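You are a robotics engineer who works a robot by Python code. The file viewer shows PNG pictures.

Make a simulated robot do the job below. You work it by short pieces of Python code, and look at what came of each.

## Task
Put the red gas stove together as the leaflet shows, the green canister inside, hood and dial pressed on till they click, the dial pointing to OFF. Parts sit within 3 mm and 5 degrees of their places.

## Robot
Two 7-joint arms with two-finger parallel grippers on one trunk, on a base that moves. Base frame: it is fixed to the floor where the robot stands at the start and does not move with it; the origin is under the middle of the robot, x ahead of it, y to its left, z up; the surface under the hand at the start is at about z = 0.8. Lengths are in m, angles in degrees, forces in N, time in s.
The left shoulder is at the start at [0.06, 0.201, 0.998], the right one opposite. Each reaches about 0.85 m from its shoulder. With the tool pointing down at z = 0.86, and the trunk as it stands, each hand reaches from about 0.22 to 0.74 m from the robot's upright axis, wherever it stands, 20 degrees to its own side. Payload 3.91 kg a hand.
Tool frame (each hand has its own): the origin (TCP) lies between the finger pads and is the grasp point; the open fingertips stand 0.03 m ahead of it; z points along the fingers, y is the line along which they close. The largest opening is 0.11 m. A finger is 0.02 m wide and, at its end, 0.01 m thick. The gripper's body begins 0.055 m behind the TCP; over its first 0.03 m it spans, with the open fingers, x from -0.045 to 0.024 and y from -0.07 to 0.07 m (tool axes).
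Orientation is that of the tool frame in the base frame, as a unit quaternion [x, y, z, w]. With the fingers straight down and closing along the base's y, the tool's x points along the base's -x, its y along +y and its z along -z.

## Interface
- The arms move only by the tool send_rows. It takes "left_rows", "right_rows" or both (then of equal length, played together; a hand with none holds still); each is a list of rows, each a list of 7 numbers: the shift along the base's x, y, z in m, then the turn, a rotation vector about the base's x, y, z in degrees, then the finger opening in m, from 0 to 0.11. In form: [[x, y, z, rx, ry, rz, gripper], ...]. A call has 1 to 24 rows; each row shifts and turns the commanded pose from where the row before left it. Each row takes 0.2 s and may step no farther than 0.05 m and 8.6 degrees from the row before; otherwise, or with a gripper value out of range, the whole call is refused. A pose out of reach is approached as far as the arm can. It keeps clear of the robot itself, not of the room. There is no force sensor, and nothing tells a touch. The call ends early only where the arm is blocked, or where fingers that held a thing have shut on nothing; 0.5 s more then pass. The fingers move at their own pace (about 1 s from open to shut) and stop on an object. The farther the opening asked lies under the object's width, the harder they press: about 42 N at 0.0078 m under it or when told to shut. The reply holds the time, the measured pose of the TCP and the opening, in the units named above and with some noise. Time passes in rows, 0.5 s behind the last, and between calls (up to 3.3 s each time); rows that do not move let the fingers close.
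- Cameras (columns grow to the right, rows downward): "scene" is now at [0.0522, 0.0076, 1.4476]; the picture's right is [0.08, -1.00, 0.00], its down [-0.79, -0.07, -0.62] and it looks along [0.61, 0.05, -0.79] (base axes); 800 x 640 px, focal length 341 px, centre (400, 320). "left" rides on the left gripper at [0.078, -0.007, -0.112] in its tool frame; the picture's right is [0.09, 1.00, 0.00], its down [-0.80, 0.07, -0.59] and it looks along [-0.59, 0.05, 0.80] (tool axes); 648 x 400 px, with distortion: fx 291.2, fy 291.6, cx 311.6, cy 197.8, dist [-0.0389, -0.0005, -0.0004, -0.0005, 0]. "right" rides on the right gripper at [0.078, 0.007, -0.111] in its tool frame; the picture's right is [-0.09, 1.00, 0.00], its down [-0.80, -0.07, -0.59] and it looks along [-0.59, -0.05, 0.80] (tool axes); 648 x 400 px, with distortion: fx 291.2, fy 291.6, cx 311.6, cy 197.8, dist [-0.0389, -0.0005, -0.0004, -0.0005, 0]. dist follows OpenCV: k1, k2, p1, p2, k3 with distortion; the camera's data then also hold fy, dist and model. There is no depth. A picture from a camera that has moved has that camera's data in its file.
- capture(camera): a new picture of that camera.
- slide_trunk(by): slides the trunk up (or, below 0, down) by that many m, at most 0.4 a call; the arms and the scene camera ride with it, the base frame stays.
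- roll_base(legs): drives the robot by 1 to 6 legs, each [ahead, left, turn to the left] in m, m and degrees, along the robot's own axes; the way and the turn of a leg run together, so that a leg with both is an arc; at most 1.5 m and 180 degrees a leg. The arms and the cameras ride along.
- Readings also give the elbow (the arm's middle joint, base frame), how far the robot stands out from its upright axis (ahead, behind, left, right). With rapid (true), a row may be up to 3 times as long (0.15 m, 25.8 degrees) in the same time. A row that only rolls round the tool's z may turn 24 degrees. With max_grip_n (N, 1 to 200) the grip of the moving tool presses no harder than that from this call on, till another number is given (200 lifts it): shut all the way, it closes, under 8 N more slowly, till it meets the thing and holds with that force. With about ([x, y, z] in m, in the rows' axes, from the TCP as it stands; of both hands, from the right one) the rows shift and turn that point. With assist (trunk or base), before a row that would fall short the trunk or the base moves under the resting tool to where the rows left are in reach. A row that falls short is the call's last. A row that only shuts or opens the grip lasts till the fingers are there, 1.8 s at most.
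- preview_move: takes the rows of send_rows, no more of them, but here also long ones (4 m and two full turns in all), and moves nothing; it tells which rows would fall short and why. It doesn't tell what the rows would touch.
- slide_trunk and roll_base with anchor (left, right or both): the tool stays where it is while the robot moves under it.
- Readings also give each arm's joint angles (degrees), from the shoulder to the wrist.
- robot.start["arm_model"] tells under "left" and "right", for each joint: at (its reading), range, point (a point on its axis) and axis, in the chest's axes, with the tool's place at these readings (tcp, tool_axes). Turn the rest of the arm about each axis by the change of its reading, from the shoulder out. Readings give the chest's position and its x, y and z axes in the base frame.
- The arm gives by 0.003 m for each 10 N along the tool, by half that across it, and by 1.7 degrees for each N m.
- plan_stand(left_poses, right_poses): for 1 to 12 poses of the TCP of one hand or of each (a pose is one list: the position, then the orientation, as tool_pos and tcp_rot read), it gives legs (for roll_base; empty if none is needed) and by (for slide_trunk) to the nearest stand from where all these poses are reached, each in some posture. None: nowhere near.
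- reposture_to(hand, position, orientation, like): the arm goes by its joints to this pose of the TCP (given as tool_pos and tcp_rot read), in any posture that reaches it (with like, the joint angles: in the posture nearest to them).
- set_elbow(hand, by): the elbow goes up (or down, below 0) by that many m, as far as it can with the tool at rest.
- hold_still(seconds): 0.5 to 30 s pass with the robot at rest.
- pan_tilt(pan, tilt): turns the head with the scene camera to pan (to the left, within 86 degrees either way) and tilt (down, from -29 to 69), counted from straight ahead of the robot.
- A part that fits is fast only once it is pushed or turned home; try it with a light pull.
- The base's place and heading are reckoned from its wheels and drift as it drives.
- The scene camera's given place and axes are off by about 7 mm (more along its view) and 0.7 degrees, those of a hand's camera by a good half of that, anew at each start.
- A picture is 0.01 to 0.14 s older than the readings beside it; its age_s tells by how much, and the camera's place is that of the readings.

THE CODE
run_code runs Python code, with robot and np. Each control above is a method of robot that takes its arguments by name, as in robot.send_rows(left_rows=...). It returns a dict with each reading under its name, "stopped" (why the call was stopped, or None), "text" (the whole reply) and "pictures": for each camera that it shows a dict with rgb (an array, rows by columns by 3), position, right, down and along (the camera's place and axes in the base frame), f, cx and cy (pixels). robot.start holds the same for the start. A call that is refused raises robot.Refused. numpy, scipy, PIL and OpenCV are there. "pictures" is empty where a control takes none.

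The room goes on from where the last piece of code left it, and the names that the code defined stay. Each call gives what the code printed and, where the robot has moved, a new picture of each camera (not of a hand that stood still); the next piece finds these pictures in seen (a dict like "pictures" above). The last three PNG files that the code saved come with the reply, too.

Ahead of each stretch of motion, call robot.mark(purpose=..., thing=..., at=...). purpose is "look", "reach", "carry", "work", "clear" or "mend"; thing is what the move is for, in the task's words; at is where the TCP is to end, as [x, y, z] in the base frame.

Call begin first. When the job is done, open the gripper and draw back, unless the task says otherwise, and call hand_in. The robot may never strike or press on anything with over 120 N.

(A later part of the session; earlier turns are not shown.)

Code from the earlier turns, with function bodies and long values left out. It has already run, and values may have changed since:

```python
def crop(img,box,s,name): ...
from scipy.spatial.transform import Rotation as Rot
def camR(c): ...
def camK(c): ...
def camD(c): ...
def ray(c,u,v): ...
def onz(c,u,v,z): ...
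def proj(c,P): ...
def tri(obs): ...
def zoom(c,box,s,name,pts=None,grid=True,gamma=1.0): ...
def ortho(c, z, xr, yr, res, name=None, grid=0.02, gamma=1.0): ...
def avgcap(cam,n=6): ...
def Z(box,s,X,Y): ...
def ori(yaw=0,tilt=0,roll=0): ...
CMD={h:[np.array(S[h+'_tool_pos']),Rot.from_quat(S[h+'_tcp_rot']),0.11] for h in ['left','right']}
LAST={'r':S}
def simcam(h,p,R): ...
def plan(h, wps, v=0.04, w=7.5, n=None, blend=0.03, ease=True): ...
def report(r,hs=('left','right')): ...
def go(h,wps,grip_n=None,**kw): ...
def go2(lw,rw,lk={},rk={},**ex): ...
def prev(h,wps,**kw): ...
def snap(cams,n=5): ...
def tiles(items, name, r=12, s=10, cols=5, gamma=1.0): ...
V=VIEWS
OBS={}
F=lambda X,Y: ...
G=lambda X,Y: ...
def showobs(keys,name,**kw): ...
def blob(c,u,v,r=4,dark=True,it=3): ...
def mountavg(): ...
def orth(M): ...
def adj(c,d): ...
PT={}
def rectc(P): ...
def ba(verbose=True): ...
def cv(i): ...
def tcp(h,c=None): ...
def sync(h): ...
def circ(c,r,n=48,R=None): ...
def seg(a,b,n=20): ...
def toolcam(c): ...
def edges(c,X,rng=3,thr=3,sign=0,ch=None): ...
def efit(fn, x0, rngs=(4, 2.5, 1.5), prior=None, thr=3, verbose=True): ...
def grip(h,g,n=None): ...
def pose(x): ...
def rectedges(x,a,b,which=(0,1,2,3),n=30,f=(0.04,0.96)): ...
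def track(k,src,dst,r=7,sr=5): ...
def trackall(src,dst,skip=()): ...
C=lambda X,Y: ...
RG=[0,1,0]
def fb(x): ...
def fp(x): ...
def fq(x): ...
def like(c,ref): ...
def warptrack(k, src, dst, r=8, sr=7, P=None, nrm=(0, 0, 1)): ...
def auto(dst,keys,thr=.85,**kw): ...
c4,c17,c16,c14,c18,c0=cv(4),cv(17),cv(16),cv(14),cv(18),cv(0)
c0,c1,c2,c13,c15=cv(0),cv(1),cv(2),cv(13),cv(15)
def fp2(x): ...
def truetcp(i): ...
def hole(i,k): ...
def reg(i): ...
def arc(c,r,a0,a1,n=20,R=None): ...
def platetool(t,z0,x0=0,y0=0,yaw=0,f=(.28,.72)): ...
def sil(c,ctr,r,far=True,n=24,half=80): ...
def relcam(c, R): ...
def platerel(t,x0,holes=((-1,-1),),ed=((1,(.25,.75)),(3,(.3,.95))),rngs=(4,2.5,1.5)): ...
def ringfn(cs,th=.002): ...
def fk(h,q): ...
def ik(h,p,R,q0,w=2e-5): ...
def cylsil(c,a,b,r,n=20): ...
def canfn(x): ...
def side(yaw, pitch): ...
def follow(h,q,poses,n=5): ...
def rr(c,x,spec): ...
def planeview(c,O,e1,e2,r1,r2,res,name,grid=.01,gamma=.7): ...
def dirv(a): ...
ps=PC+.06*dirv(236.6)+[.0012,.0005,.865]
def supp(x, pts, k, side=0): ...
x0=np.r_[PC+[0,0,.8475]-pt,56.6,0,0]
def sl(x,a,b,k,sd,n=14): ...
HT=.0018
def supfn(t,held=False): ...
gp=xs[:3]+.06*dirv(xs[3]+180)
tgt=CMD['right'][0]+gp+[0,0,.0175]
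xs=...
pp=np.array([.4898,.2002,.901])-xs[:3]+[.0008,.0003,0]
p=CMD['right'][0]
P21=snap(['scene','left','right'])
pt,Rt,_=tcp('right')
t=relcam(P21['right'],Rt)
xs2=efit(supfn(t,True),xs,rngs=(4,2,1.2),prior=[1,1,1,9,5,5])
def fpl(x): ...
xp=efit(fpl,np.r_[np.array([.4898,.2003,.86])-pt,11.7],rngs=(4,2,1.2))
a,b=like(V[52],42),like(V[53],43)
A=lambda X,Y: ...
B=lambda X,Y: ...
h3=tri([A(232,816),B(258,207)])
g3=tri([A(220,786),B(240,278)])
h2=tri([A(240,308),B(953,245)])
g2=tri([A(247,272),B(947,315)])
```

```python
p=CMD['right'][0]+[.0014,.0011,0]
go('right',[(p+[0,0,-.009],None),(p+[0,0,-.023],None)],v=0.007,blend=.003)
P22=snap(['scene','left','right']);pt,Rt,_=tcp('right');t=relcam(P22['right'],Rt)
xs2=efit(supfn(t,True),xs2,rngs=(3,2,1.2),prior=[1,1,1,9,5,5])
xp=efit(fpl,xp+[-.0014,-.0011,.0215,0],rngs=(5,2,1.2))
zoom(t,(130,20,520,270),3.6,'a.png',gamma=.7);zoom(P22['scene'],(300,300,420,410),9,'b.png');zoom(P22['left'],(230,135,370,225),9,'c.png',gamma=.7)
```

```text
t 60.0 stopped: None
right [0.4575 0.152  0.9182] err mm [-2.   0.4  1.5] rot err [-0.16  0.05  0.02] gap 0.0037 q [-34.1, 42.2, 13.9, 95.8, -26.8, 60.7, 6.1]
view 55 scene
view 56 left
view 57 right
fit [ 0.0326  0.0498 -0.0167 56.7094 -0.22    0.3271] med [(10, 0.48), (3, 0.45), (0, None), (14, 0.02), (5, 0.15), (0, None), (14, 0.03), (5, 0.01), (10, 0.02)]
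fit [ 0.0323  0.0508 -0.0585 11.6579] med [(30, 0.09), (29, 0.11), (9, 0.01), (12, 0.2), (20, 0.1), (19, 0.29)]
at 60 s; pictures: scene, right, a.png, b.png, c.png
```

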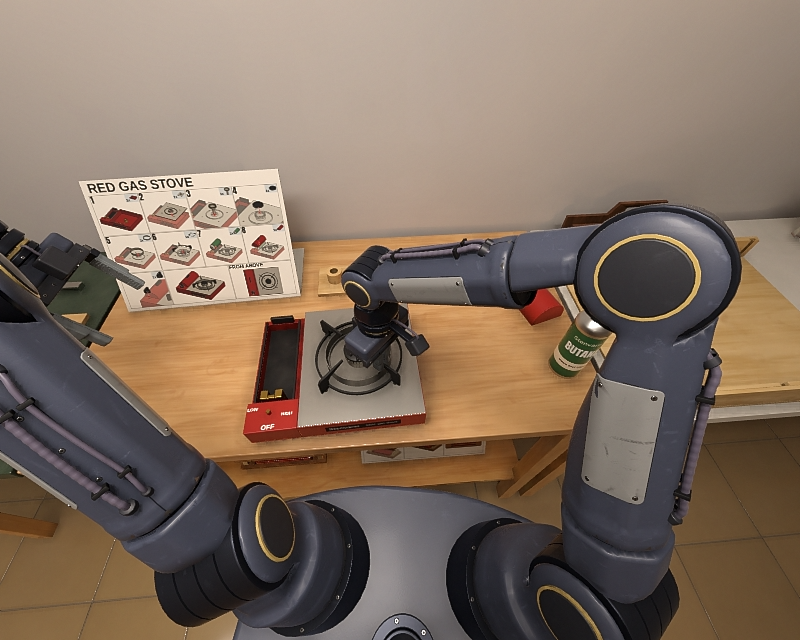

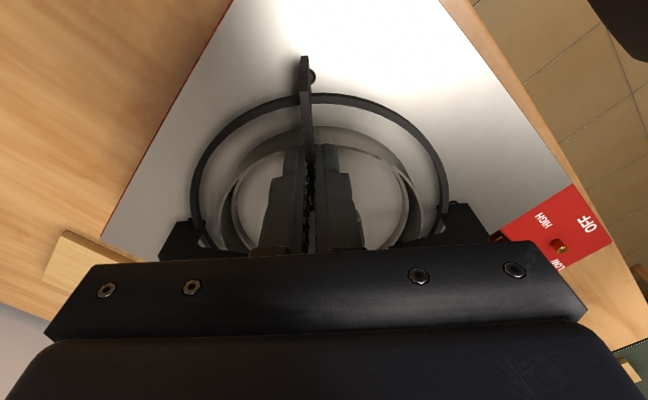

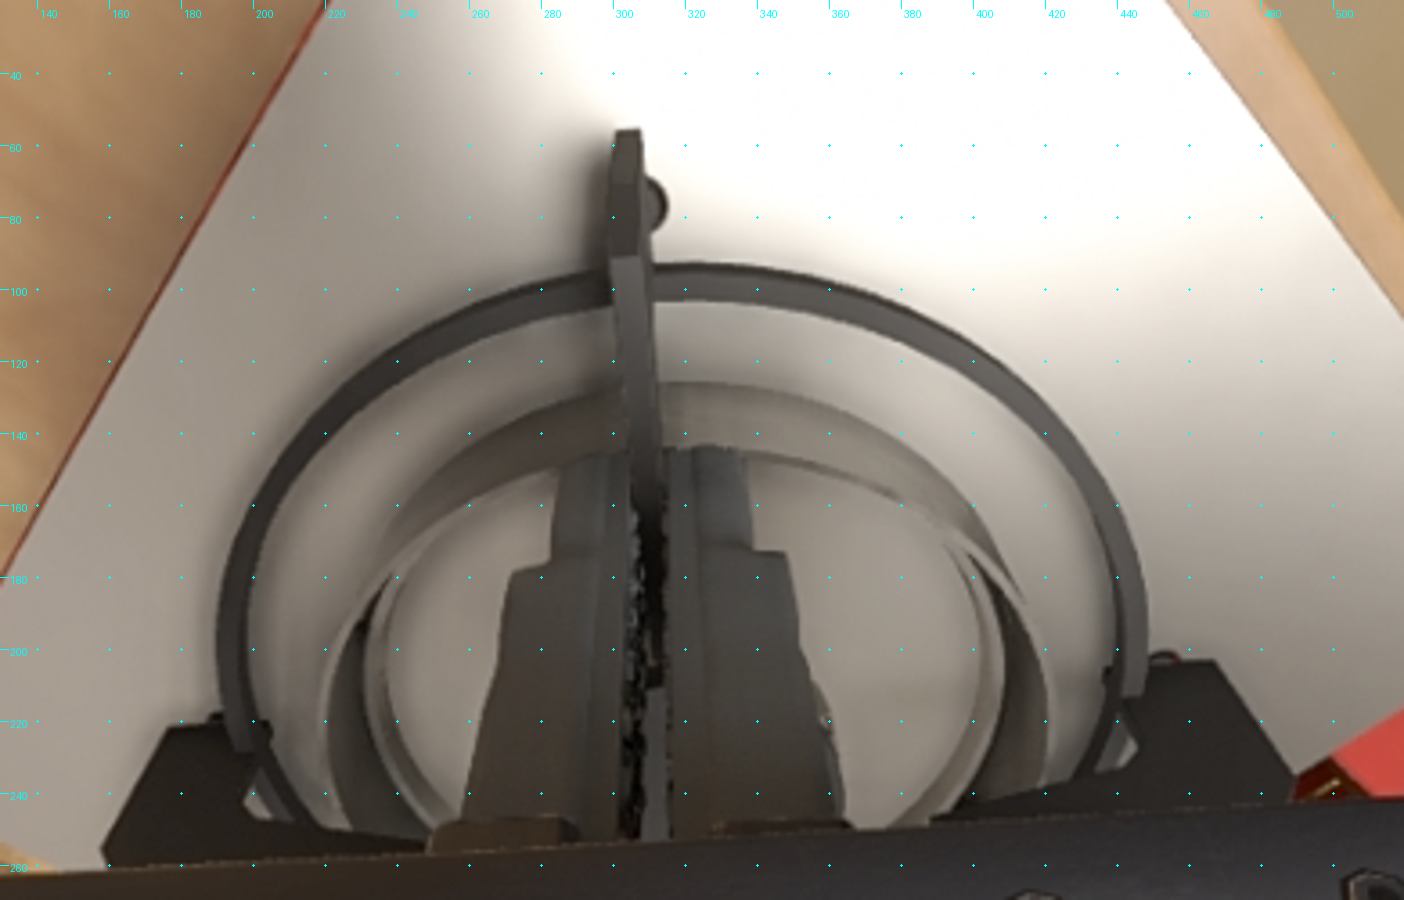

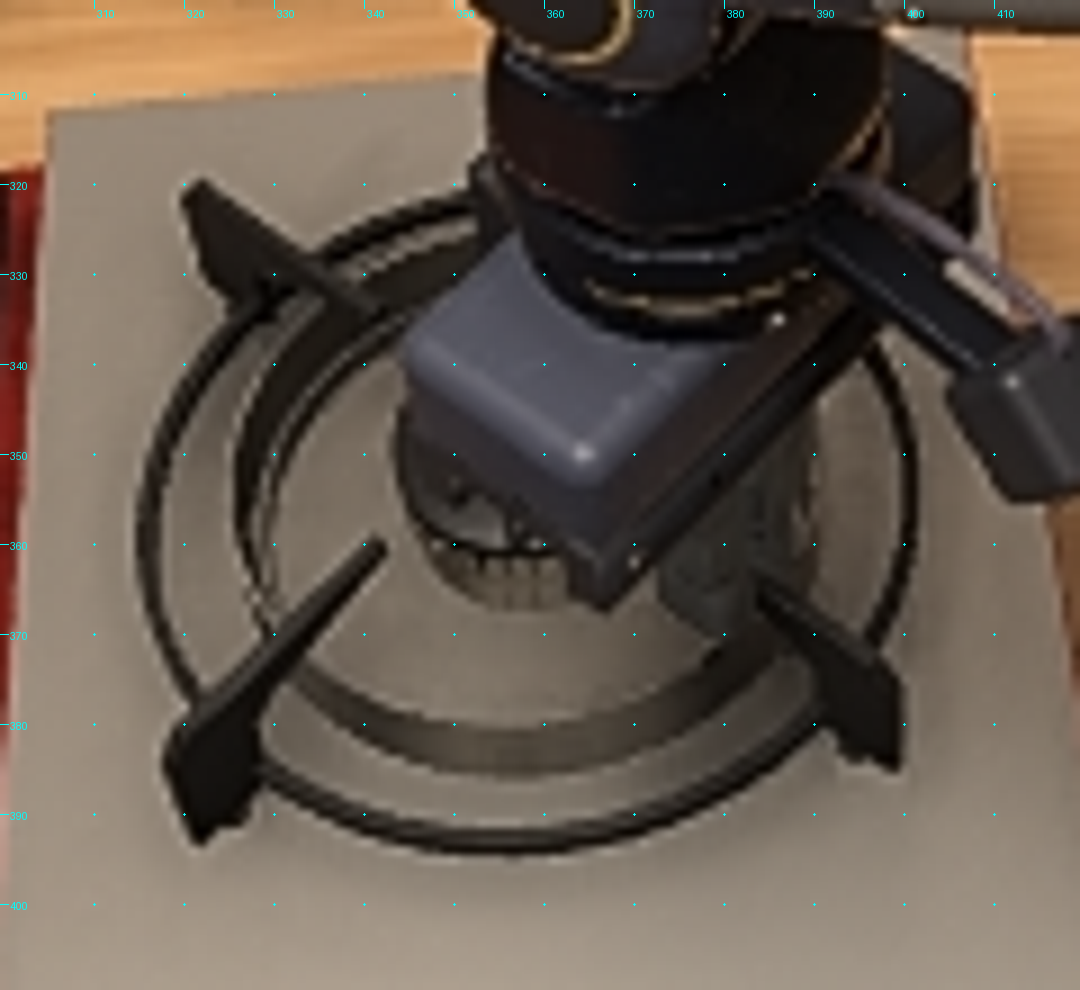

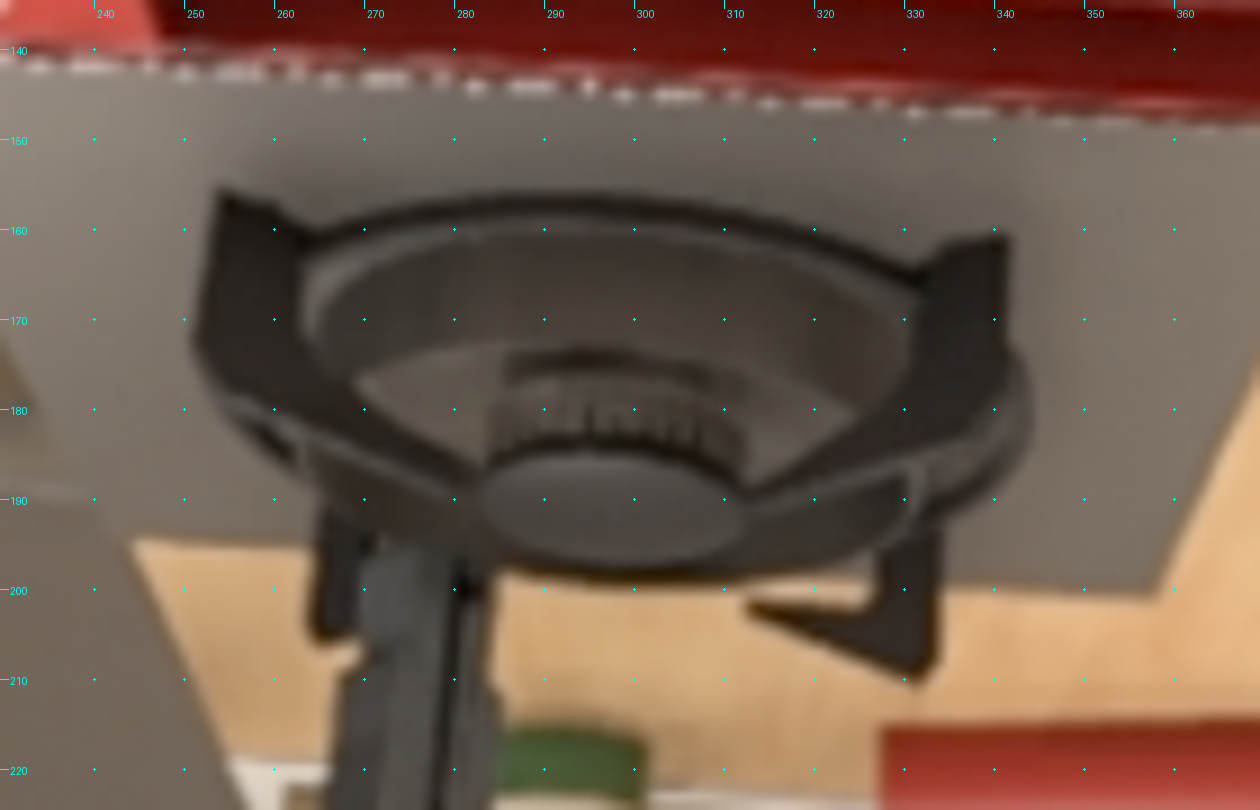

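```python
BO=np.array([.4913,.2011,0]);BY=11.64;ex,ey=dirv(BY),dirv(BY+90);ez=np.array([0,0,1.])
def tob(P): P=np.array(P)-BO; return np.round(np.array([P@ex,P@ey,P[2]])*1000,1)
def fromb(a,b,z): return BO+ex*a/1000+ey*b/1000+ez*z/1000
for k in['shaft','brassR','brassL','clipL','clipR','bayFarL','farL','nearL']:print(k,tob(PT[k]))
zoom(V[43],(180,55,410,155),6.5,'a.png',gamma=.6)
zoom(V[14],(425,0,580,110),8,'b.png',gamma=.6)
zoom(V[1],(225,0,350,185),6.5,'c.png',gamma=.6)
```

```text
shaft [-101.   169.2  865.2]
brassR [-55.2 150.1 860.2]
brassL [-55.2 188.7 860.4]
clipL [129.9 193.9 856.5]
clipR [129.8 144.7 856.8]
bayFarL [134.4 212.5 835.5]
farL [134.4 117.4 855.3]
nearL [-133.4  117.1  855.4]
at 60 s; pictures: a.png, b.png, c.png
```

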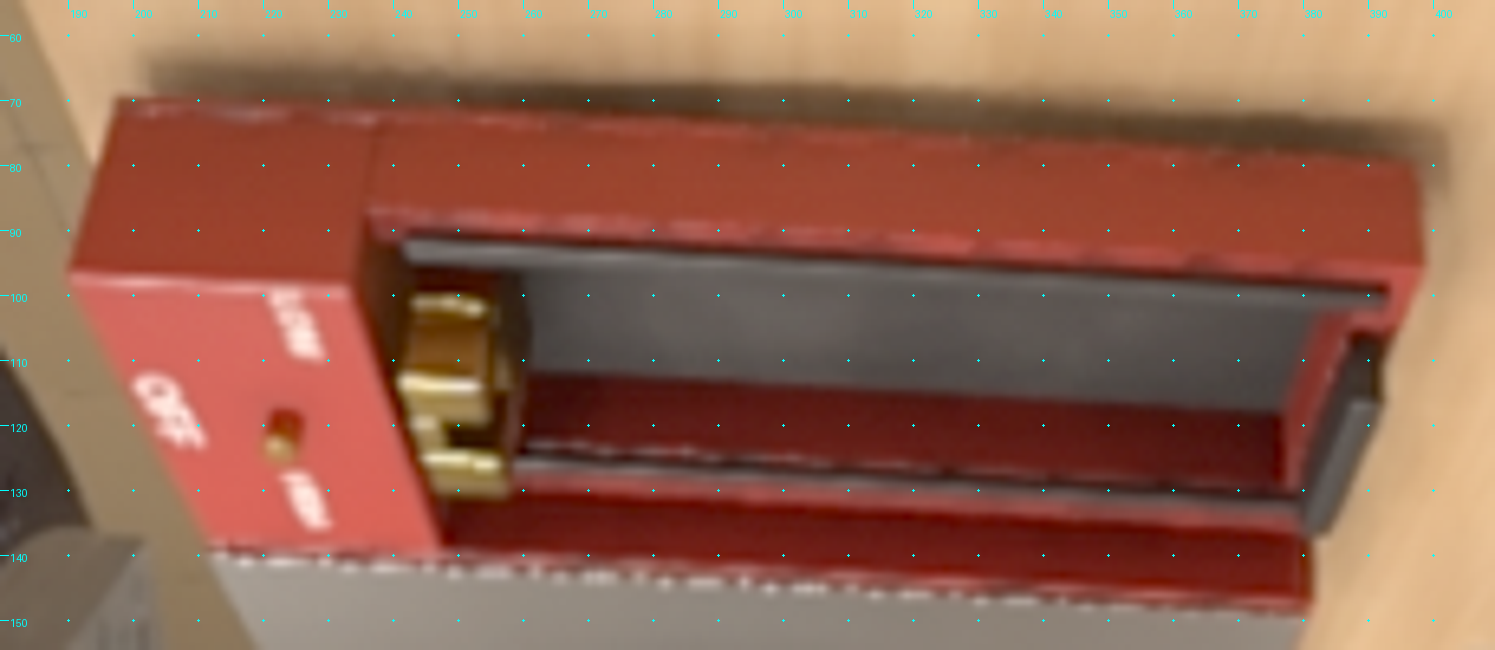

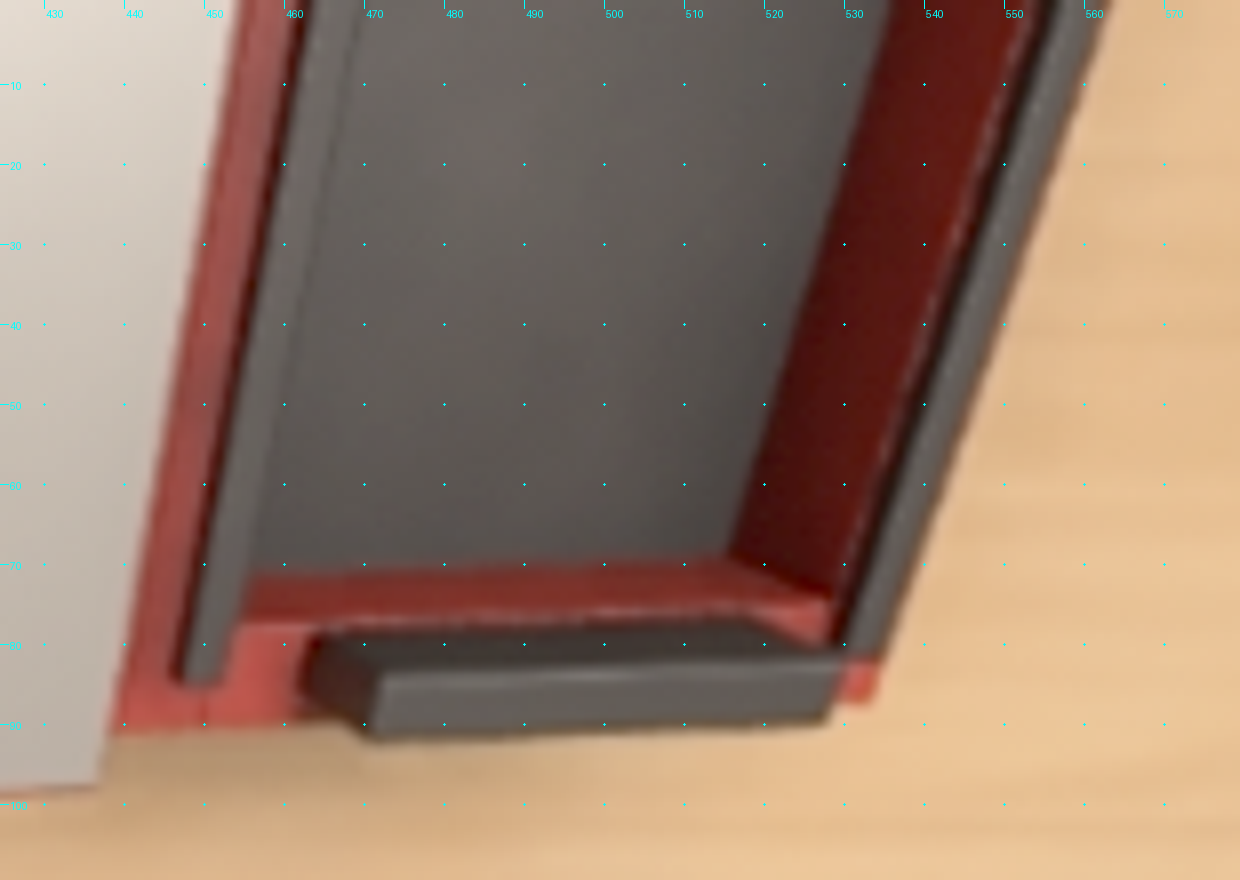

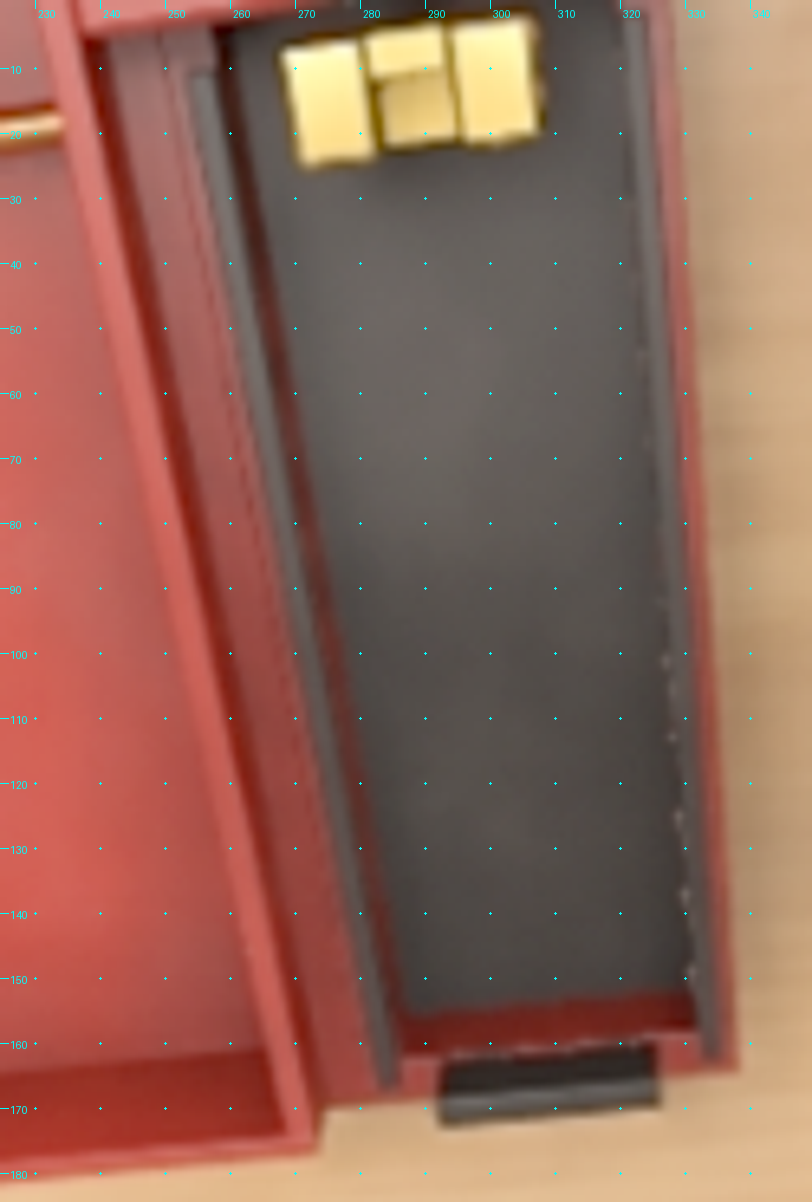

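```python
c1,c14,c43,c21=cv(1),cv(14),cv(43),cv(21)
A=lambda X,Y:(c43,*Z((180,55),6.5,X,Y));B=lambda X,Y:(c14,*Z((425,0),8,X,Y));C=lambda X,Y:(c1,*Z((225,0),6.5,X,Y));D=lambda X,Y:(c21,*Z((400,0),4.4,X,Y))
for k,o in {'floorFarR':[A(1282,414),C(411,1014)],'floorFarL':[B(729,555),C(691,991),D(316,982)],
'clipInTopL':[A(1352,400),B(845,651),C(659,1089),D(338,1082)],'clipInTopR':[A(1303,534),B(378,672),C(436,1107),D(149,1077)],
'clipOutTopL':[A(1383,400),B(826,722),C(661,1106)],'clipOutTopR':[A(1328,536),B(366,742),C(438,1127)],
'clipInBotL':[A(1352,331),B(750,612),C(656,1043),D(313,1039)],
'railLfarOut':[A(1389,293),B(884,660),C(722,1061),D(364,1065)],'railRfarOut':[B(185,685),C(377,1091)],'railRfarIn':[B(221,684),C(400,1089)],
'railLnearOut':[A(402,240),C(650,32)],'railRnearOut':[C(189,71),D(441,135)],'railRnearIn':[C(216,69),D(468,137)],
'blockFarL':[A(352,286),D(995,168)],'blockFarR':[A(440,550),C(86,38),D(443,79)],'wallFarL':[A(1425,263),B(873,705),C(741,1070)],
'brassNearL':[A(400,377),C(532,17),D(864,195)],'brassFarL':[A(480,379),C(539,137),D(805,305)],'brassFarR':[A(508,497),C(300,166),D(584,268)],
'slotEnd':[A(438,420),C(445,70),D(772,222)],'shaft':[A(280,446),(c0,*OBS['shaft'][0]),(c2,*OBS['shaft'][2])],
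}.items():
    P,e=tri(o);print(k,tob(P),e)
print('wall in',tob(onz(*C(405,1058),.8355)),tob(onz(*C(698,1030),.8355)),tob(onz(*B(830,597),.8355)))
planeview(c18,[.5447,-.2421,0],np.cross(ez,(np.array([.5447,-.2421,0])-c18['position'])*[1,1,0])/np.linalg.norm((np.array([.5447,-.2421,0])-c18['position'])[:2]),ez,(-.05,.05),(.74,1.03),.0003,'a.png')
zoom(V[50],(0,0,120,130),7,'b.png',pts=proj(cv(50),np.r_[circ([.5447,-.2421,.8],.032,96),circ([.5447,-.2421,.83],.032,96)]))
```

```text
floorFarR [121.9 136.9 817.2] [[-0.0, -0.0], [-0.0, 0.0]]
floorFarL [122.4 202.5 817. ] [[-0.3, 0.5], [-0.1, -0.4], [0.2, 0.2]]
clipInTopL [123.6 192.9 854.9] [[0.4, -0.2], [-1.6, 1.2], [-0.6, -1.6], [1.6, 1.4]]
clipInTopR [124.  144.4 855.4] [[-0.1, -0.1], [-0.4, 1.4], [-0.4, -0.7], [0.6, 0.3]]
clipOutTopL [129.6 193.8 855.7] [[0.3, 0.2], [-0.0, -0.1], [0.1, -0.3]]
clipOutTopR [129.9 144.6 856. ] [[0.1, 0.1], [-0.1, -0.1], [0.0, -0.1]]
clipInBotL [123.6 193.3 837.9] [[-0.0, -0.1], [-0.6, 0.8], [-0.3, -0.4], [0.7, 0.1]]
railLfarOut [128.1 207.9 840.8] [[0.6, 0.4], [-1.0, 0.3], [-0.1, -0.4], [1.0, -0.3]]
railRfarOut [127.3 130.1 842.1] [[0.0, 0.0], [-0.0, -0.0]]
railRfarIn [128.1 135.  840.4] [[0.1, 0.3], [-0.1, -0.2]]
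railLnearOut [-68.7 209.3 842.7] [[1.4, 0.4], [0.5, -2.0]]
railRnearOut [-69.8 131.1 838.8] [[0.0, 0.1], [0.1, -0.2]]
railRnearIn [-69.8 135.7 838.7] [[-0.0, -0.2], [-0.1, 0.2]]
blockFarL [-78.2 211.1 855.6] [[-0.1, -0.0], [-0.1, 0.1]]
blockFarR [-77.6 118.5 856.5] [[0.5, -0.2], [-0.6, -0.6], [0.9, -0.0]]
wallFarL [133.9 212.4 836.3] [[0.3, 0.2], [-0.1, -0.3], [0.1, -0.2]]
brassNearL [-72.  189.3 859.7] [[0.4, -0.3], [-0.7, -0.2], [1.4, -0.2]]
brassFarL [-55.6 189.  859.5] [[0.3, -0.0], [-0.1, -0.5], [0.3, 0.0]]
brassFarR [-56.  149.5 860.9] [[0.2, -0.3], [-0.7, -0.4], [0.8, 0.5]]
slotEnd [-66.5 175.5 860.5] [[0.5, 0.1], [-0.0, -0.4], [0.5, -0.4]]
shaft [-101.3  169.4  865.2] [[0.5, 0.2], [-0.1, 0.2], [0.3, -0.2]]
wall in [123.3 136.7 835.5] [123.3 203.2 835.5] [122.2 203.7 835.5]
at 60 s; pictures: a.png, b.png
```

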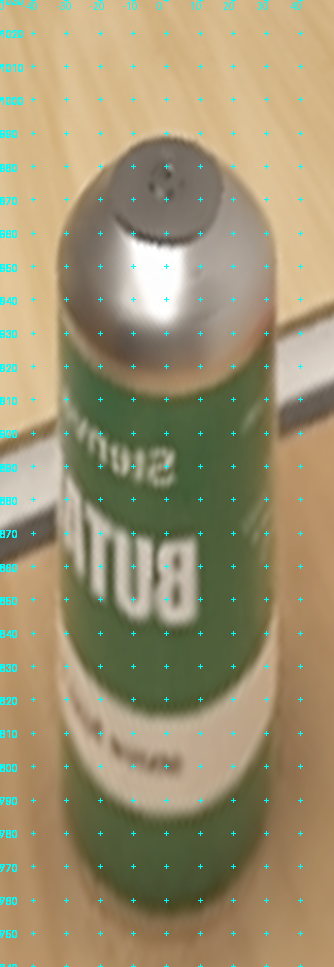

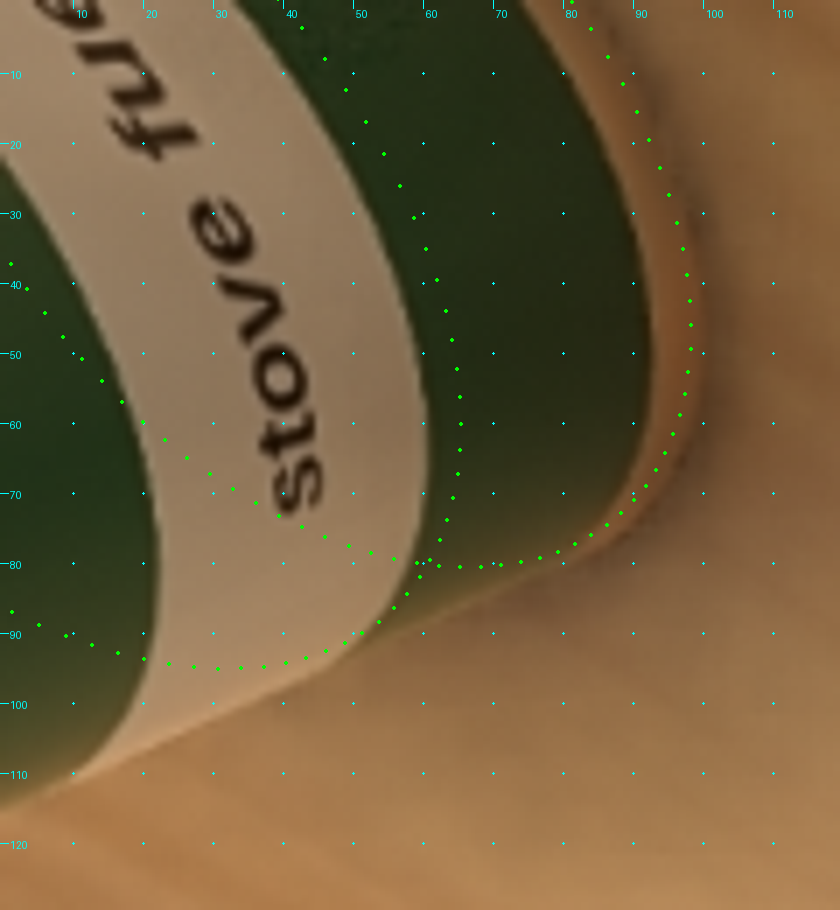

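```python
Rg=side(-72,20);zg=Rg.apply([0,0,1]);pg=np.array([.5447,-.2421,.905])-zg*.025+[.001,.001,.001]
pre=pg-zg*.055
p=CMD['right'][0]
w1=[(p+[0,0,.055],None),((.485,-.03,1.0),ori(85,-38),.08),(pre-zg*.04,Rg,.095),(pre,None,.095)]
Rp=ori(BY,20);gpl=fromb(120.5-106,169.3,849);ppl=gpl-Rp.apply([0,0,.025]);print(pg,ppl)
w2=[(pg+[0,0,.10],None),((.51,-.03,1.06),ori(75,-38)),(ppl+[0,-.10,.16],ori(20,12)),(ppl+[0,0,.10],Rp),(ppl+[0,0,.045],None)]
prev('right',w1+[(pg,None)]);prev('right',w1+[(pg,None)]+w2+[(ppl,None)])
q=np.array(LAST['r']['right_joint angles']);pos,R=CMD['right'][0].copy(),CMD['right'][1]
rows,_=plan('right',w1+[(pg,None)]+w2+[(ppl,None)])
for i,r_ in enumerate(rows):
    pos=pos+r_[:3];R=Rot.from_rotvec(np.radians(r_[3:6]))*R;q,e=ik('right',pos,R,q)
    if i%2==0:print(i,pos.round(3),q.round(),round(e,4),'wrist',fk('right',q)[2][5].round(2),'elb',fk('right',q)[2][3].round(2),'canbot',(pos+R.apply(Rg.inv().apply(np.array([.5447,-.2421,.8])-pg))).round(3))
print(fk('left',LAST['r']['left_joint angles'])[2].round(2))
```

```text
[ 0.5384 -0.2188  0.9146] [0.463  0.3681 0.8725]
17 rows: every row is in reach
41 rows: every row is in reach
0 [0.46  0.152 0.938] [-34.  41.  15.  93. -26.  64.   5.] 0.0 wrist [0.46 0.15 1.14] elb [ 0.33 -0.1   1.28] canbot [0.513 0.235 0.876]
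2 [0.464 0.119 0.977] [-34.  38.  15.  89. -26.  77.  -2.] 0.0 wrist [0.47 0.14 1.18] elb [ 0.32 -0.11  1.29] canbot [0.508 0.199 0.904]
4 [0.472 0.062 0.986] [-32.  38.  14.  89. -31.  88. -13.] 0.0 wrist [0.49 0.13 1.18] elb [ 0.32 -0.11  1.29] canbot [0.499 0.131 0.895]
6 [0.48  0.005 0.995] [-30.  37.  12.  91. -38.  95. -24.] 0.0 wrist [0.49 0.11 1.17] elb [ 0.32 -0.12  1.29] canbot [0.491 0.058 0.891]
8 [ 0.489 -0.045  0.992] [-30.  37.   9.  96. -48.  98. -32.] 0.0 wrist [0.49 0.09 1.14] elb [ 0.32 -0.12  1.29] canbot [ 0.49  -0.014  0.88 ]
10 [ 0.498 -0.084  0.972] [-30.  39.   6. 104. -61.  96. -32.] 0.0 wrist [0.47 0.08 1.09] elb [ 0.33 -0.12  1.28] canbot [ 0.5   -0.077  0.856]
12 [ 0.508 -0.123  0.953] [-29.  42.   2. 112. -74.  94. -30.] 0.0 wrist [0.46 0.06 1.03] elb [ 0.34 -0.11  1.27] canbot [ 0.513 -0.14   0.837]
14 [ 0.527 -0.185  0.928] [-23.  43.  -4. 115. -86.  88. -28.] 0.0 wrist [ 0.47 -0.    1.  ] elb [ 0.36 -0.13  1.26] canbot [ 0.534 -0.208  0.813]
16 [ 0.538 -0.219  0.955] [-20.  37.  -6. 115. -89.  86. -34.] 0.0 wrist [ 0.48 -0.04  1.03] elb [ 0.33 -0.15  1.28] canbot [ 0.545 -0.242  0.841]
18 [ 0.536 -0.203  1.017] [-24.  29.  -3. 111. -82.  91. -45.] 0.0 wrist [ 0.48 -0.02  1.1 ] elb [ 0.29 -0.16  1.3 ] canbot [ 0.541 -0.222  0.902]
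20 [ 0.527 -0.143  1.033] [-27.  32.   1.  99. -65.  99. -44.] 0.0 wrist [0.51 0.03 1.14] elb [ 0.3  -0.15  1.3 ] canbot [ 0.53  -0.141  0.916]
22 [ 0.518 -0.082  1.048] [-30.  35.   4.  87. -51. 106. -40.] 0.0 wrist [0.53 0.07 1.19] elb [ 0.31 -0.13  1.29] canbot [ 0.523 -0.059  0.933]
24 [ 0.509 -0.021  1.058] [-32.  38.   6.  77. -39. 110. -31.] 0.0 wrist [0.54 0.1  1.22] elb [ 0.32 -0.11  1.29] canbot [0.521 0.02  0.95 ]
26 [0.499 0.039 1.054] [-36.  40.   6.  74. -31. 106. -15.] 0.0 wrist [0.53 0.13 1.24] elb [ 0.32 -0.1   1.29] canbot [0.533 0.09  0.954]
28 [0.49  0.1   1.048] [-40.  41.   7.  72. -25.  99.   0.] 0.0 wrist [0.51 0.16 1.24] elb [ 0.31 -0.08  1.29] canbot [0.545 0.155 0.961]
30 [0.48  0.16  1.042] [-44.  42.   6.  72. -21.  89.  16.] 0.0 wrist [0.48 0.19 1.25] elb [ 0.3  -0.06  1.29] canbot [0.555 0.214 0.971]
32 [0.471 0.22  1.037] [-50.  44.   5.  72. -20.  79.  31.] 0.0 wrist [0.45 0.22 1.24] elb [ 0.29 -0.04  1.29] canbot [0.563 0.268 0.983]
34 [0.463 0.282 1.024] [-57.  48.   3.  70. -22.  70.  47.] 0.0 wrist [0.42 0.27 1.22] elb [ 0.28 -0.01  1.28] canbot [0.568 0.319 0.986]
36 [0.463 0.349 0.984] [-63.  59.  -1.  62. -25.  66.  58.] 0.0 wrist [0.4  0.33 1.18] elb [0.27 0.06 1.25] canbot [0.574 0.376 0.957]
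38 [0.463 0.368 0.916] [-64.  66.  -3.  63. -26.  58.  63.] 0.0 wrist [0.39 0.35 1.11] elb [0.28 0.09 1.22] canbot [0.575 0.392 0.892]
40 [0.463 0.368 0.872] [-64.  69.  -4.  66. -27.  53.  65.] 0.0 wrist [0.39 0.35 1.07] elb [0.28 0.1  1.21] canbot [0.575 0.392 0.848]
[[0.14 0.22 0.85]
 [0.14 0.28 1.  ]
 [0.18 0.32 1.08]
 [0.25 0.43 1.28]
 [0.31 0.51 1.26]
 [0.42 0.69 1.22]
 [0.43 0.65 1.16]]
at 60 s; pictures: scene
```

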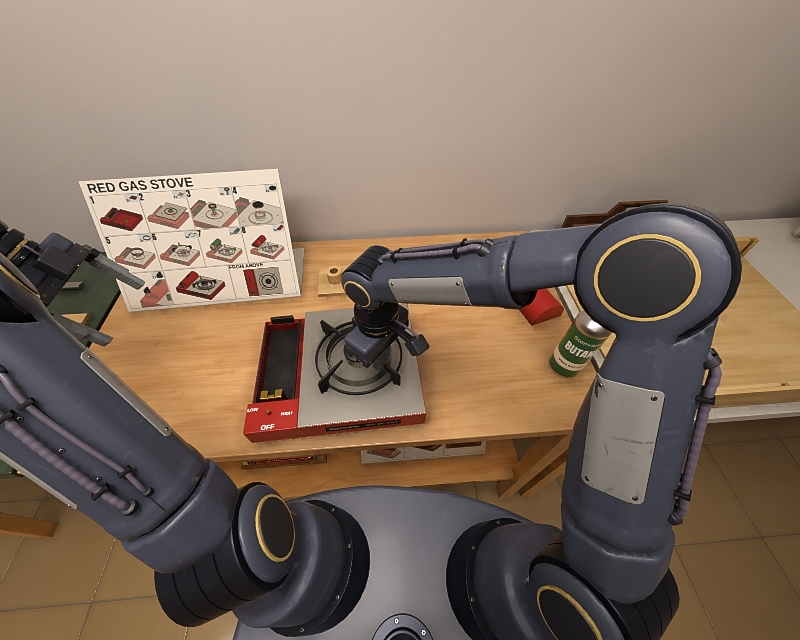

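```python
robot.mark(purpose='clear',thing='pan support',at=[0.46,0.152,0.97])
grip('right',0.02)
robot.mark(purpose='reach',thing='green canister',at=pg.round(4).tolist())
go('right',w1)
P23=snap(['scene','left','right']);pt,Rt,_=tcp('right');t=relcam(P23['right'],Rt)
X0=np.array([.5447,-.2421,0])-pt
zoom(t,(170,0,460,270),4,'a.png',gamma=.8,pts=proj(t,np.r_[circ(X0+[0,0,.799],.032),circ(X0+[0,0,.944],.032),np.concatenate(cylsil(t,X0+[0,0,.8],X0+[0,0,.94],.032))]))
zoom(P23['scene'],(290,295,430,430),8,'b.png')
```

```text
t 60.8 stopped: None
right [0.4589 0.151  0.918 ] err mm [-0.6 -0.6  1.3] rot err [-0.31  0.09  0.02] gap 0.0204 q [-34.1, 42.4, 13.8, 95.8, -26.8, 60.6, 6.1]
t 64.6 stopped: None
right [ 0.5213 -0.1696  0.9347] err mm [-1.2  0.   1.3] rot err [-0.42  0.1   0.26] gap 0.0953 q [-24.3, 42.5, -2.0, 115.9, -83.8, 90.4, -27.9]
view 58 scene
view 59 left
view 60 right
at 65 s; pictures: scene, right, a.png, b.png
```

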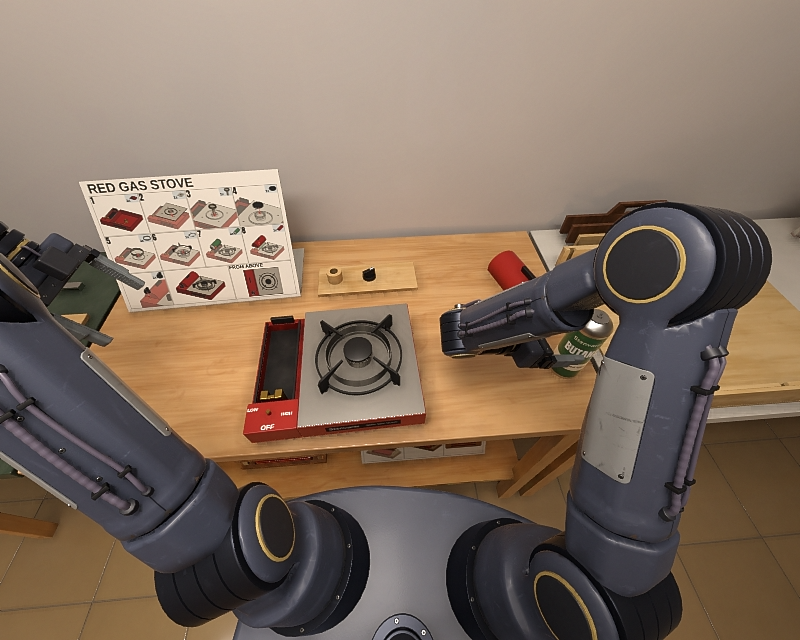

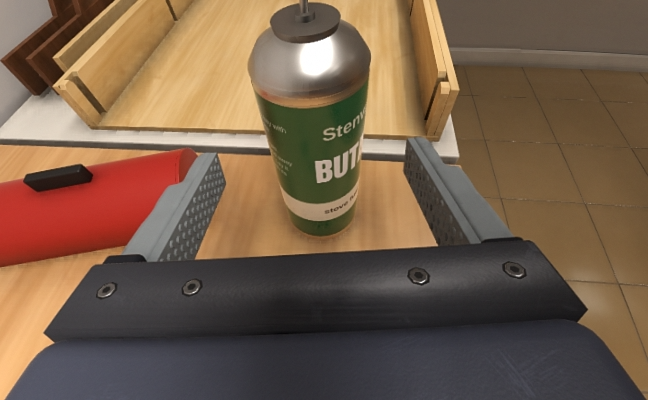

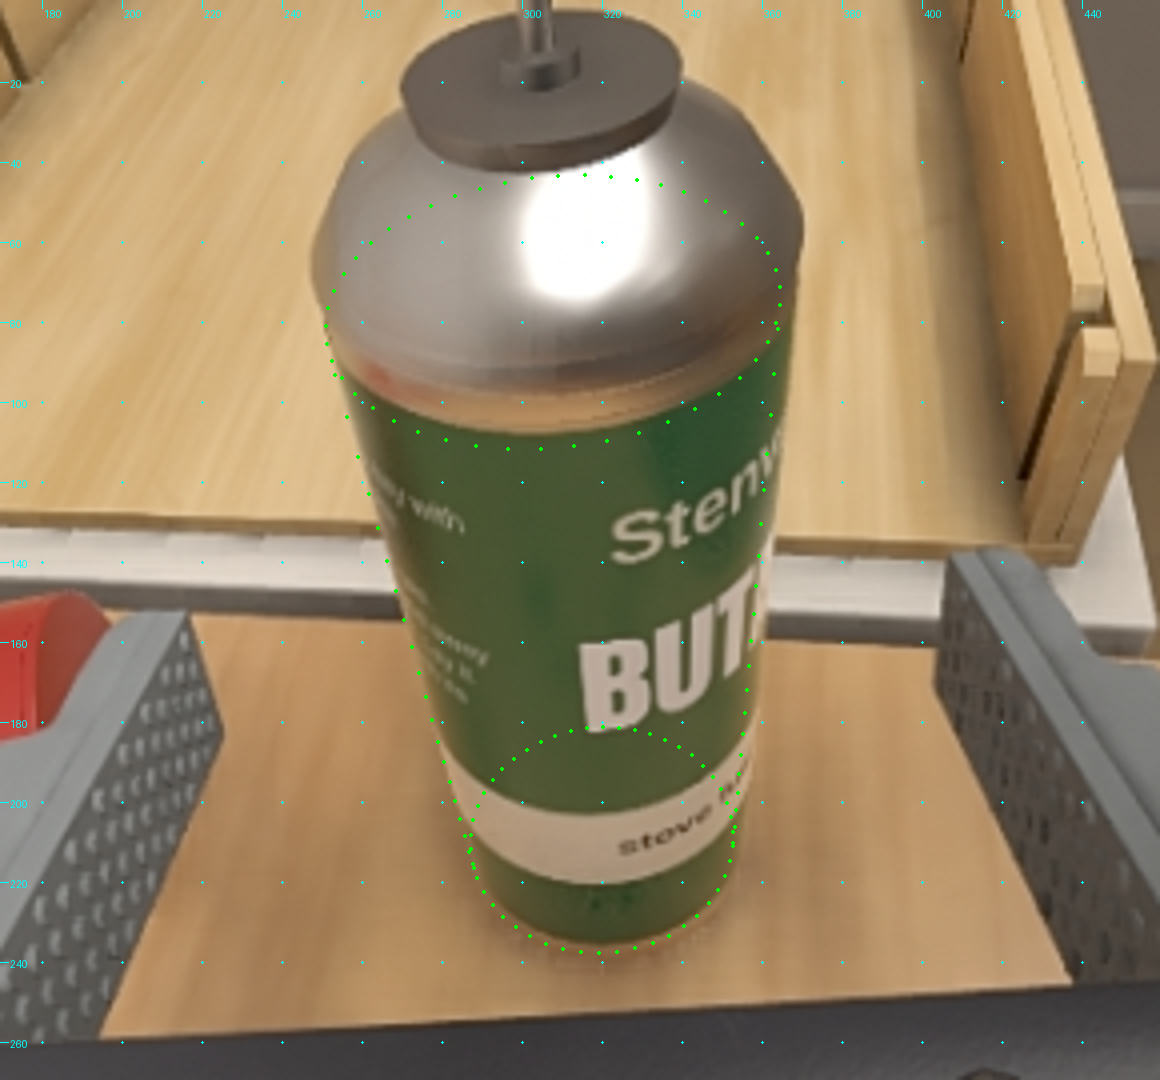

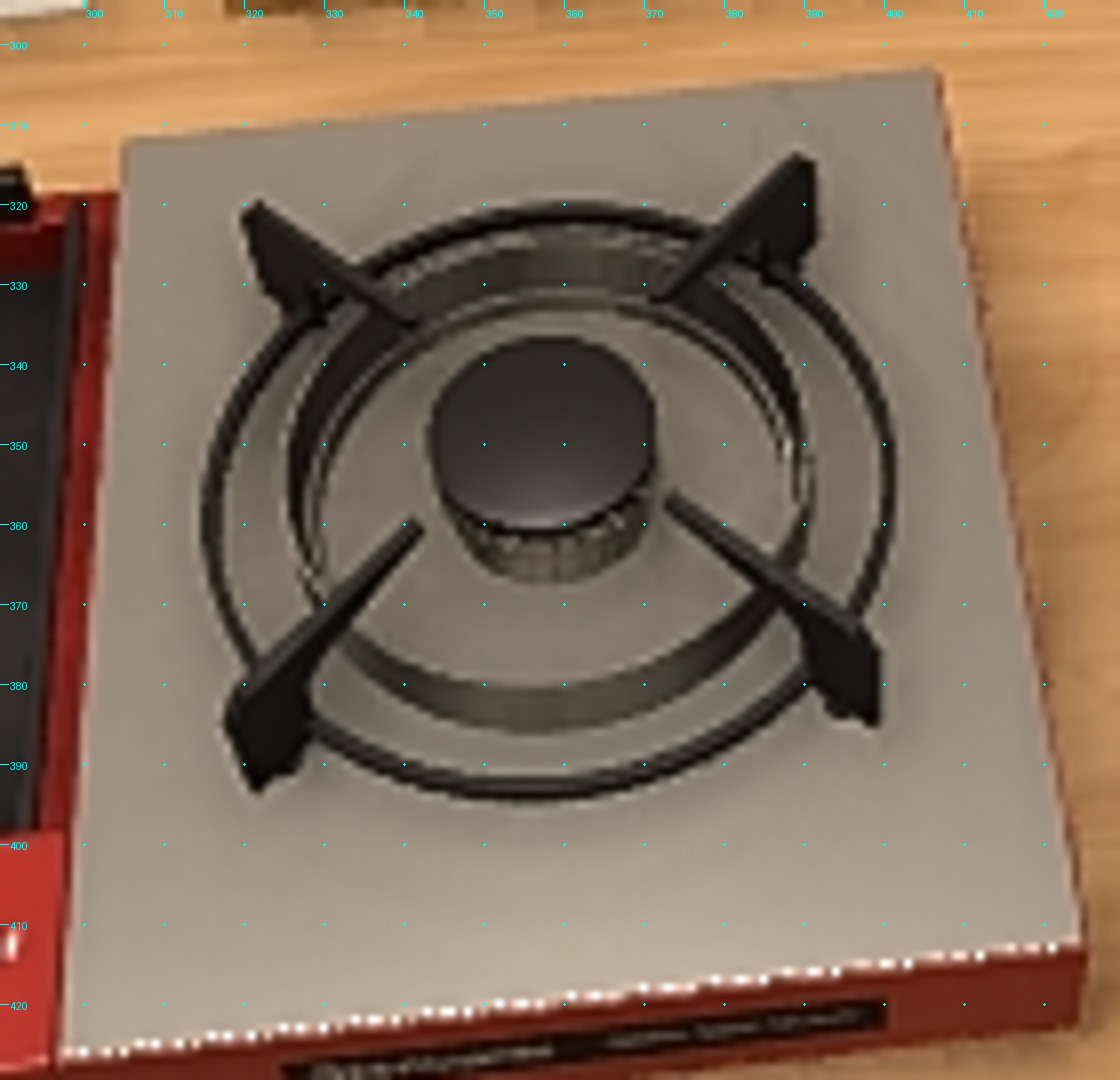

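```python
def cf(x):
    a=np.r_[x[:2],0]
    return [(t,e) for e in cylsil(t,a+ez*(x[3]+.015),a+ez*(x[3]+.14),x[2],30)]+[(t,sil(t,a+ez*x[4],x[2],False,half=60)),(t,sil(t,a+ez*x[5],x[6],True,half=100)),(t,sil(t,a+ez*x[5],x[6],False,half=50)),(t,sil(t,a+ez*x[3],x[2],False,half=60))]
for rr_ in(.032,.0325,.033):
    x=efit(cf,[*X0[:2],rr_,.8055-pt[2],.946-pt[2],.973-pt[2],.0165],rngs=(3,2,1.2),prior=[1,1,1e-6,1,1,1,1]);print(x[:2]+pt[:2],x[3:6]+pt[2])
```

```text
fit [ 0.021  -0.0699  0.032  -0.126   0.0135  0.0402  0.0165] med [(24, 0.26), (28, 0.41), (24, 0.09), (19, 0.1), (20, 0.07), (24, 0.07)]
[ 0.5423 -0.2394] [0.8096 0.9491 0.9757]
fit [ 0.0217 -0.0719  0.0325 -0.1294  0.0121  0.0392  0.0168] med [(24, 0.29), (28, 0.4), (24, 0.08), (19, 0.1), (20, 0.05), (24, 0.07)]
[ 0.543  -0.2415] [0.8062 0.9477 0.9748]
fit [ 0.0226 -0.0744  0.033  -0.1337  0.0104  0.038   0.0171] med [(23, 0.27), (28, 0.32), (24, 0.09), (19, 0.1), (20, 0.07), (24, 0.09)]
[ 0.5439 -0.2439] [0.8019 0.946  0.9736]
at 65 s; pictures: none, as the robot has not moved
```

```python
pg2=CMD['right'][0]+np.array([.0217,-.0719,-.029])-zg*.0245;print(pg2,pg)
go('right',[(pg2,None,.082)],v=.022)
P24=snap(['right']);pt,Rt,_=tcp('right');t=relcam(P24['right'],Rt)
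def cf2(x):
    a=np.r_[x[:2],0]
    return [(t,e) for e in cylsil(t,a+ez*(x[2]-.05),a+ez*(x[2]-.028),.0325,20)]+[(t,sil(t,a+ez*(x[2]-.0271),.0325,False,half=60)),(t,sil(t,a+ez*x[2],.0168,True,half=100)),(t,sil(t,a+ez*x[2],.0168,False,half=50))]
x=efit(cf2,zg*.0245+[0,0,.0682],rngs=(6,3,1.5));print('want',zg*.0245+[0,0,.0682])
if np.linalg.norm(x-(zg*.0245+[0,0,.0682]))<.002:
    r=grip('right',0.0)
    P25=snap(['right']);pt,Rt,_=tcp('right');t=relcam(P25['right'],Rt)
    x=efit(cf2,x,rngs=(5,3,1.5));RTG=Rt;XCG=x
```

```text
[ 0.5371 -0.2196  0.9127] [ 0.5384 -0.2188  0.9146]
t 65.7 stopped: None
right [ 0.5363 -0.2189  0.9141] err mm [-0.8  0.7  1.4] rot err [-0.21  0.18  0.03] gap 0.0823 q [-18.4, 43.0, -6.2, 116.3, -91.0, 84.4, -26.8]
view 61 right
fit [ 0.0074 -0.0223  0.0611] med [(20, 0.21), (20, 0.1), (21, 0.2), (17, 0.1), (22, 0.09)]
want [ 0.0071 -0.0219  0.0598]
t 67.0 stopped: None
right [ 0.5363 -0.2186  0.9139] err mm [-0.8  1.   1.2] rot err [-0.25  0.01 -0.06] gap 0.0652 q [-18.4, 43.1, -6.2, 116.4, -91.1, 84.5, -26.6]
view 62 right
fit [ 0.0069 -0.0225  0.0613] med [(18, 0.15), (20, 0.45), (20, 0.1), (16, 0.1), (22, 0.2)]
at 67 s; pictures: scene, right
```

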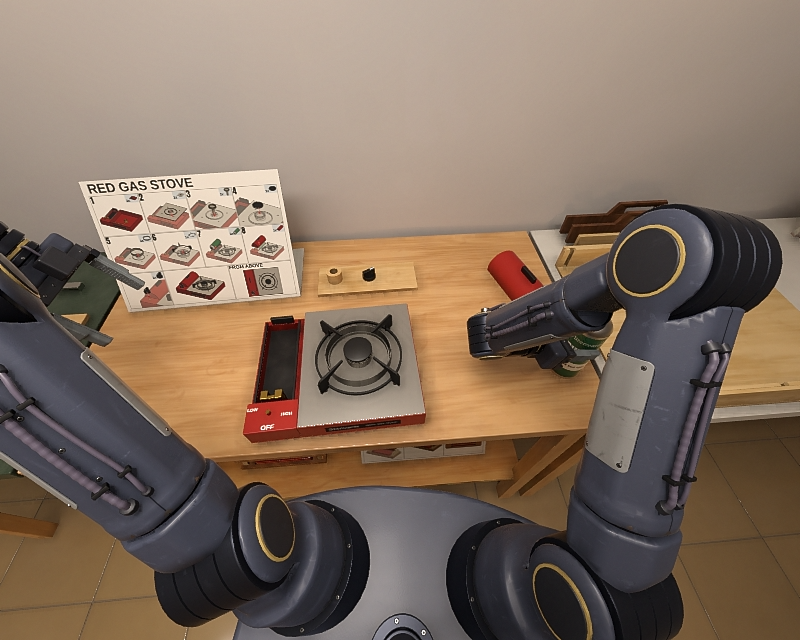

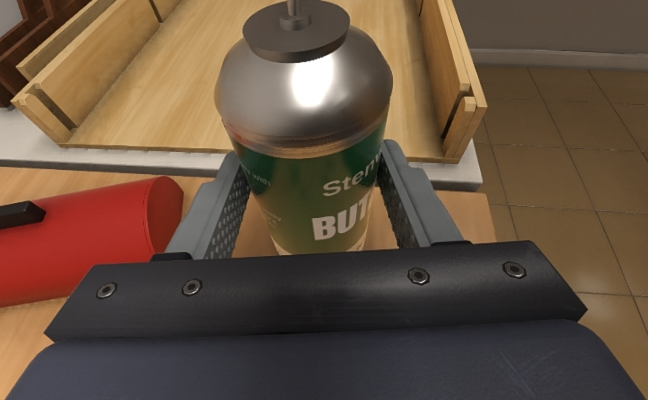

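```python
CT=RTG.inv().apply(XCG);AT=RTG.inv().apply(ez);print(CT,AT,Rp.apply(AT),-ex)
ppl=fromb(-53.7,169.3,849.5)-Rp.apply(CT)+[.001,0,0];print(ppl)
robot.mark(purpose='carry',thing='green canister',at=ppl.round(4).tolist())
w2=[(CMD['right'][0]+[0,0,.10],None),((.51,-.03,1.06),ori(75,-38)),(ppl+[0,-.10,.16],ori(20,12)),(ppl+[0,0,.10],Rp),(ppl+[0,0,.046],None)]
print(len(plan('right',w2,v=.042,w=8)[0]))
go('right',w2,v=.042,w=8)
P26=snap(['scene','left','right'])
zoom(P26['left'],(180,55,430,205),6,'a.png',gamma=.7);zoom(P26['right'],(150,0,470,260),4,'b.png',gamma=.8)
```

```text
[0.0657 0.0005 0.0014] [ 0.9412  0.0005 -0.3378] [-0.9795 -0.2013 -0.0045] [-0.9794 -0.2018 -0.    ]
[0.4656 0.3679 0.8733]
23
t 72.4 stopped: None
right [0.465  0.3667 0.9206] err mm [-0.6 -1.2  1.3] rot err [-0.22  0.18  0.1 ] gap 0.0652 q [-63.8, 65.1, -2.4, 63.9, -26.5, 58.7, 63.1]
view 63 scene
view 64 left
view 65 right
at 72 s; pictures: scene, right, a.png, b.png
```

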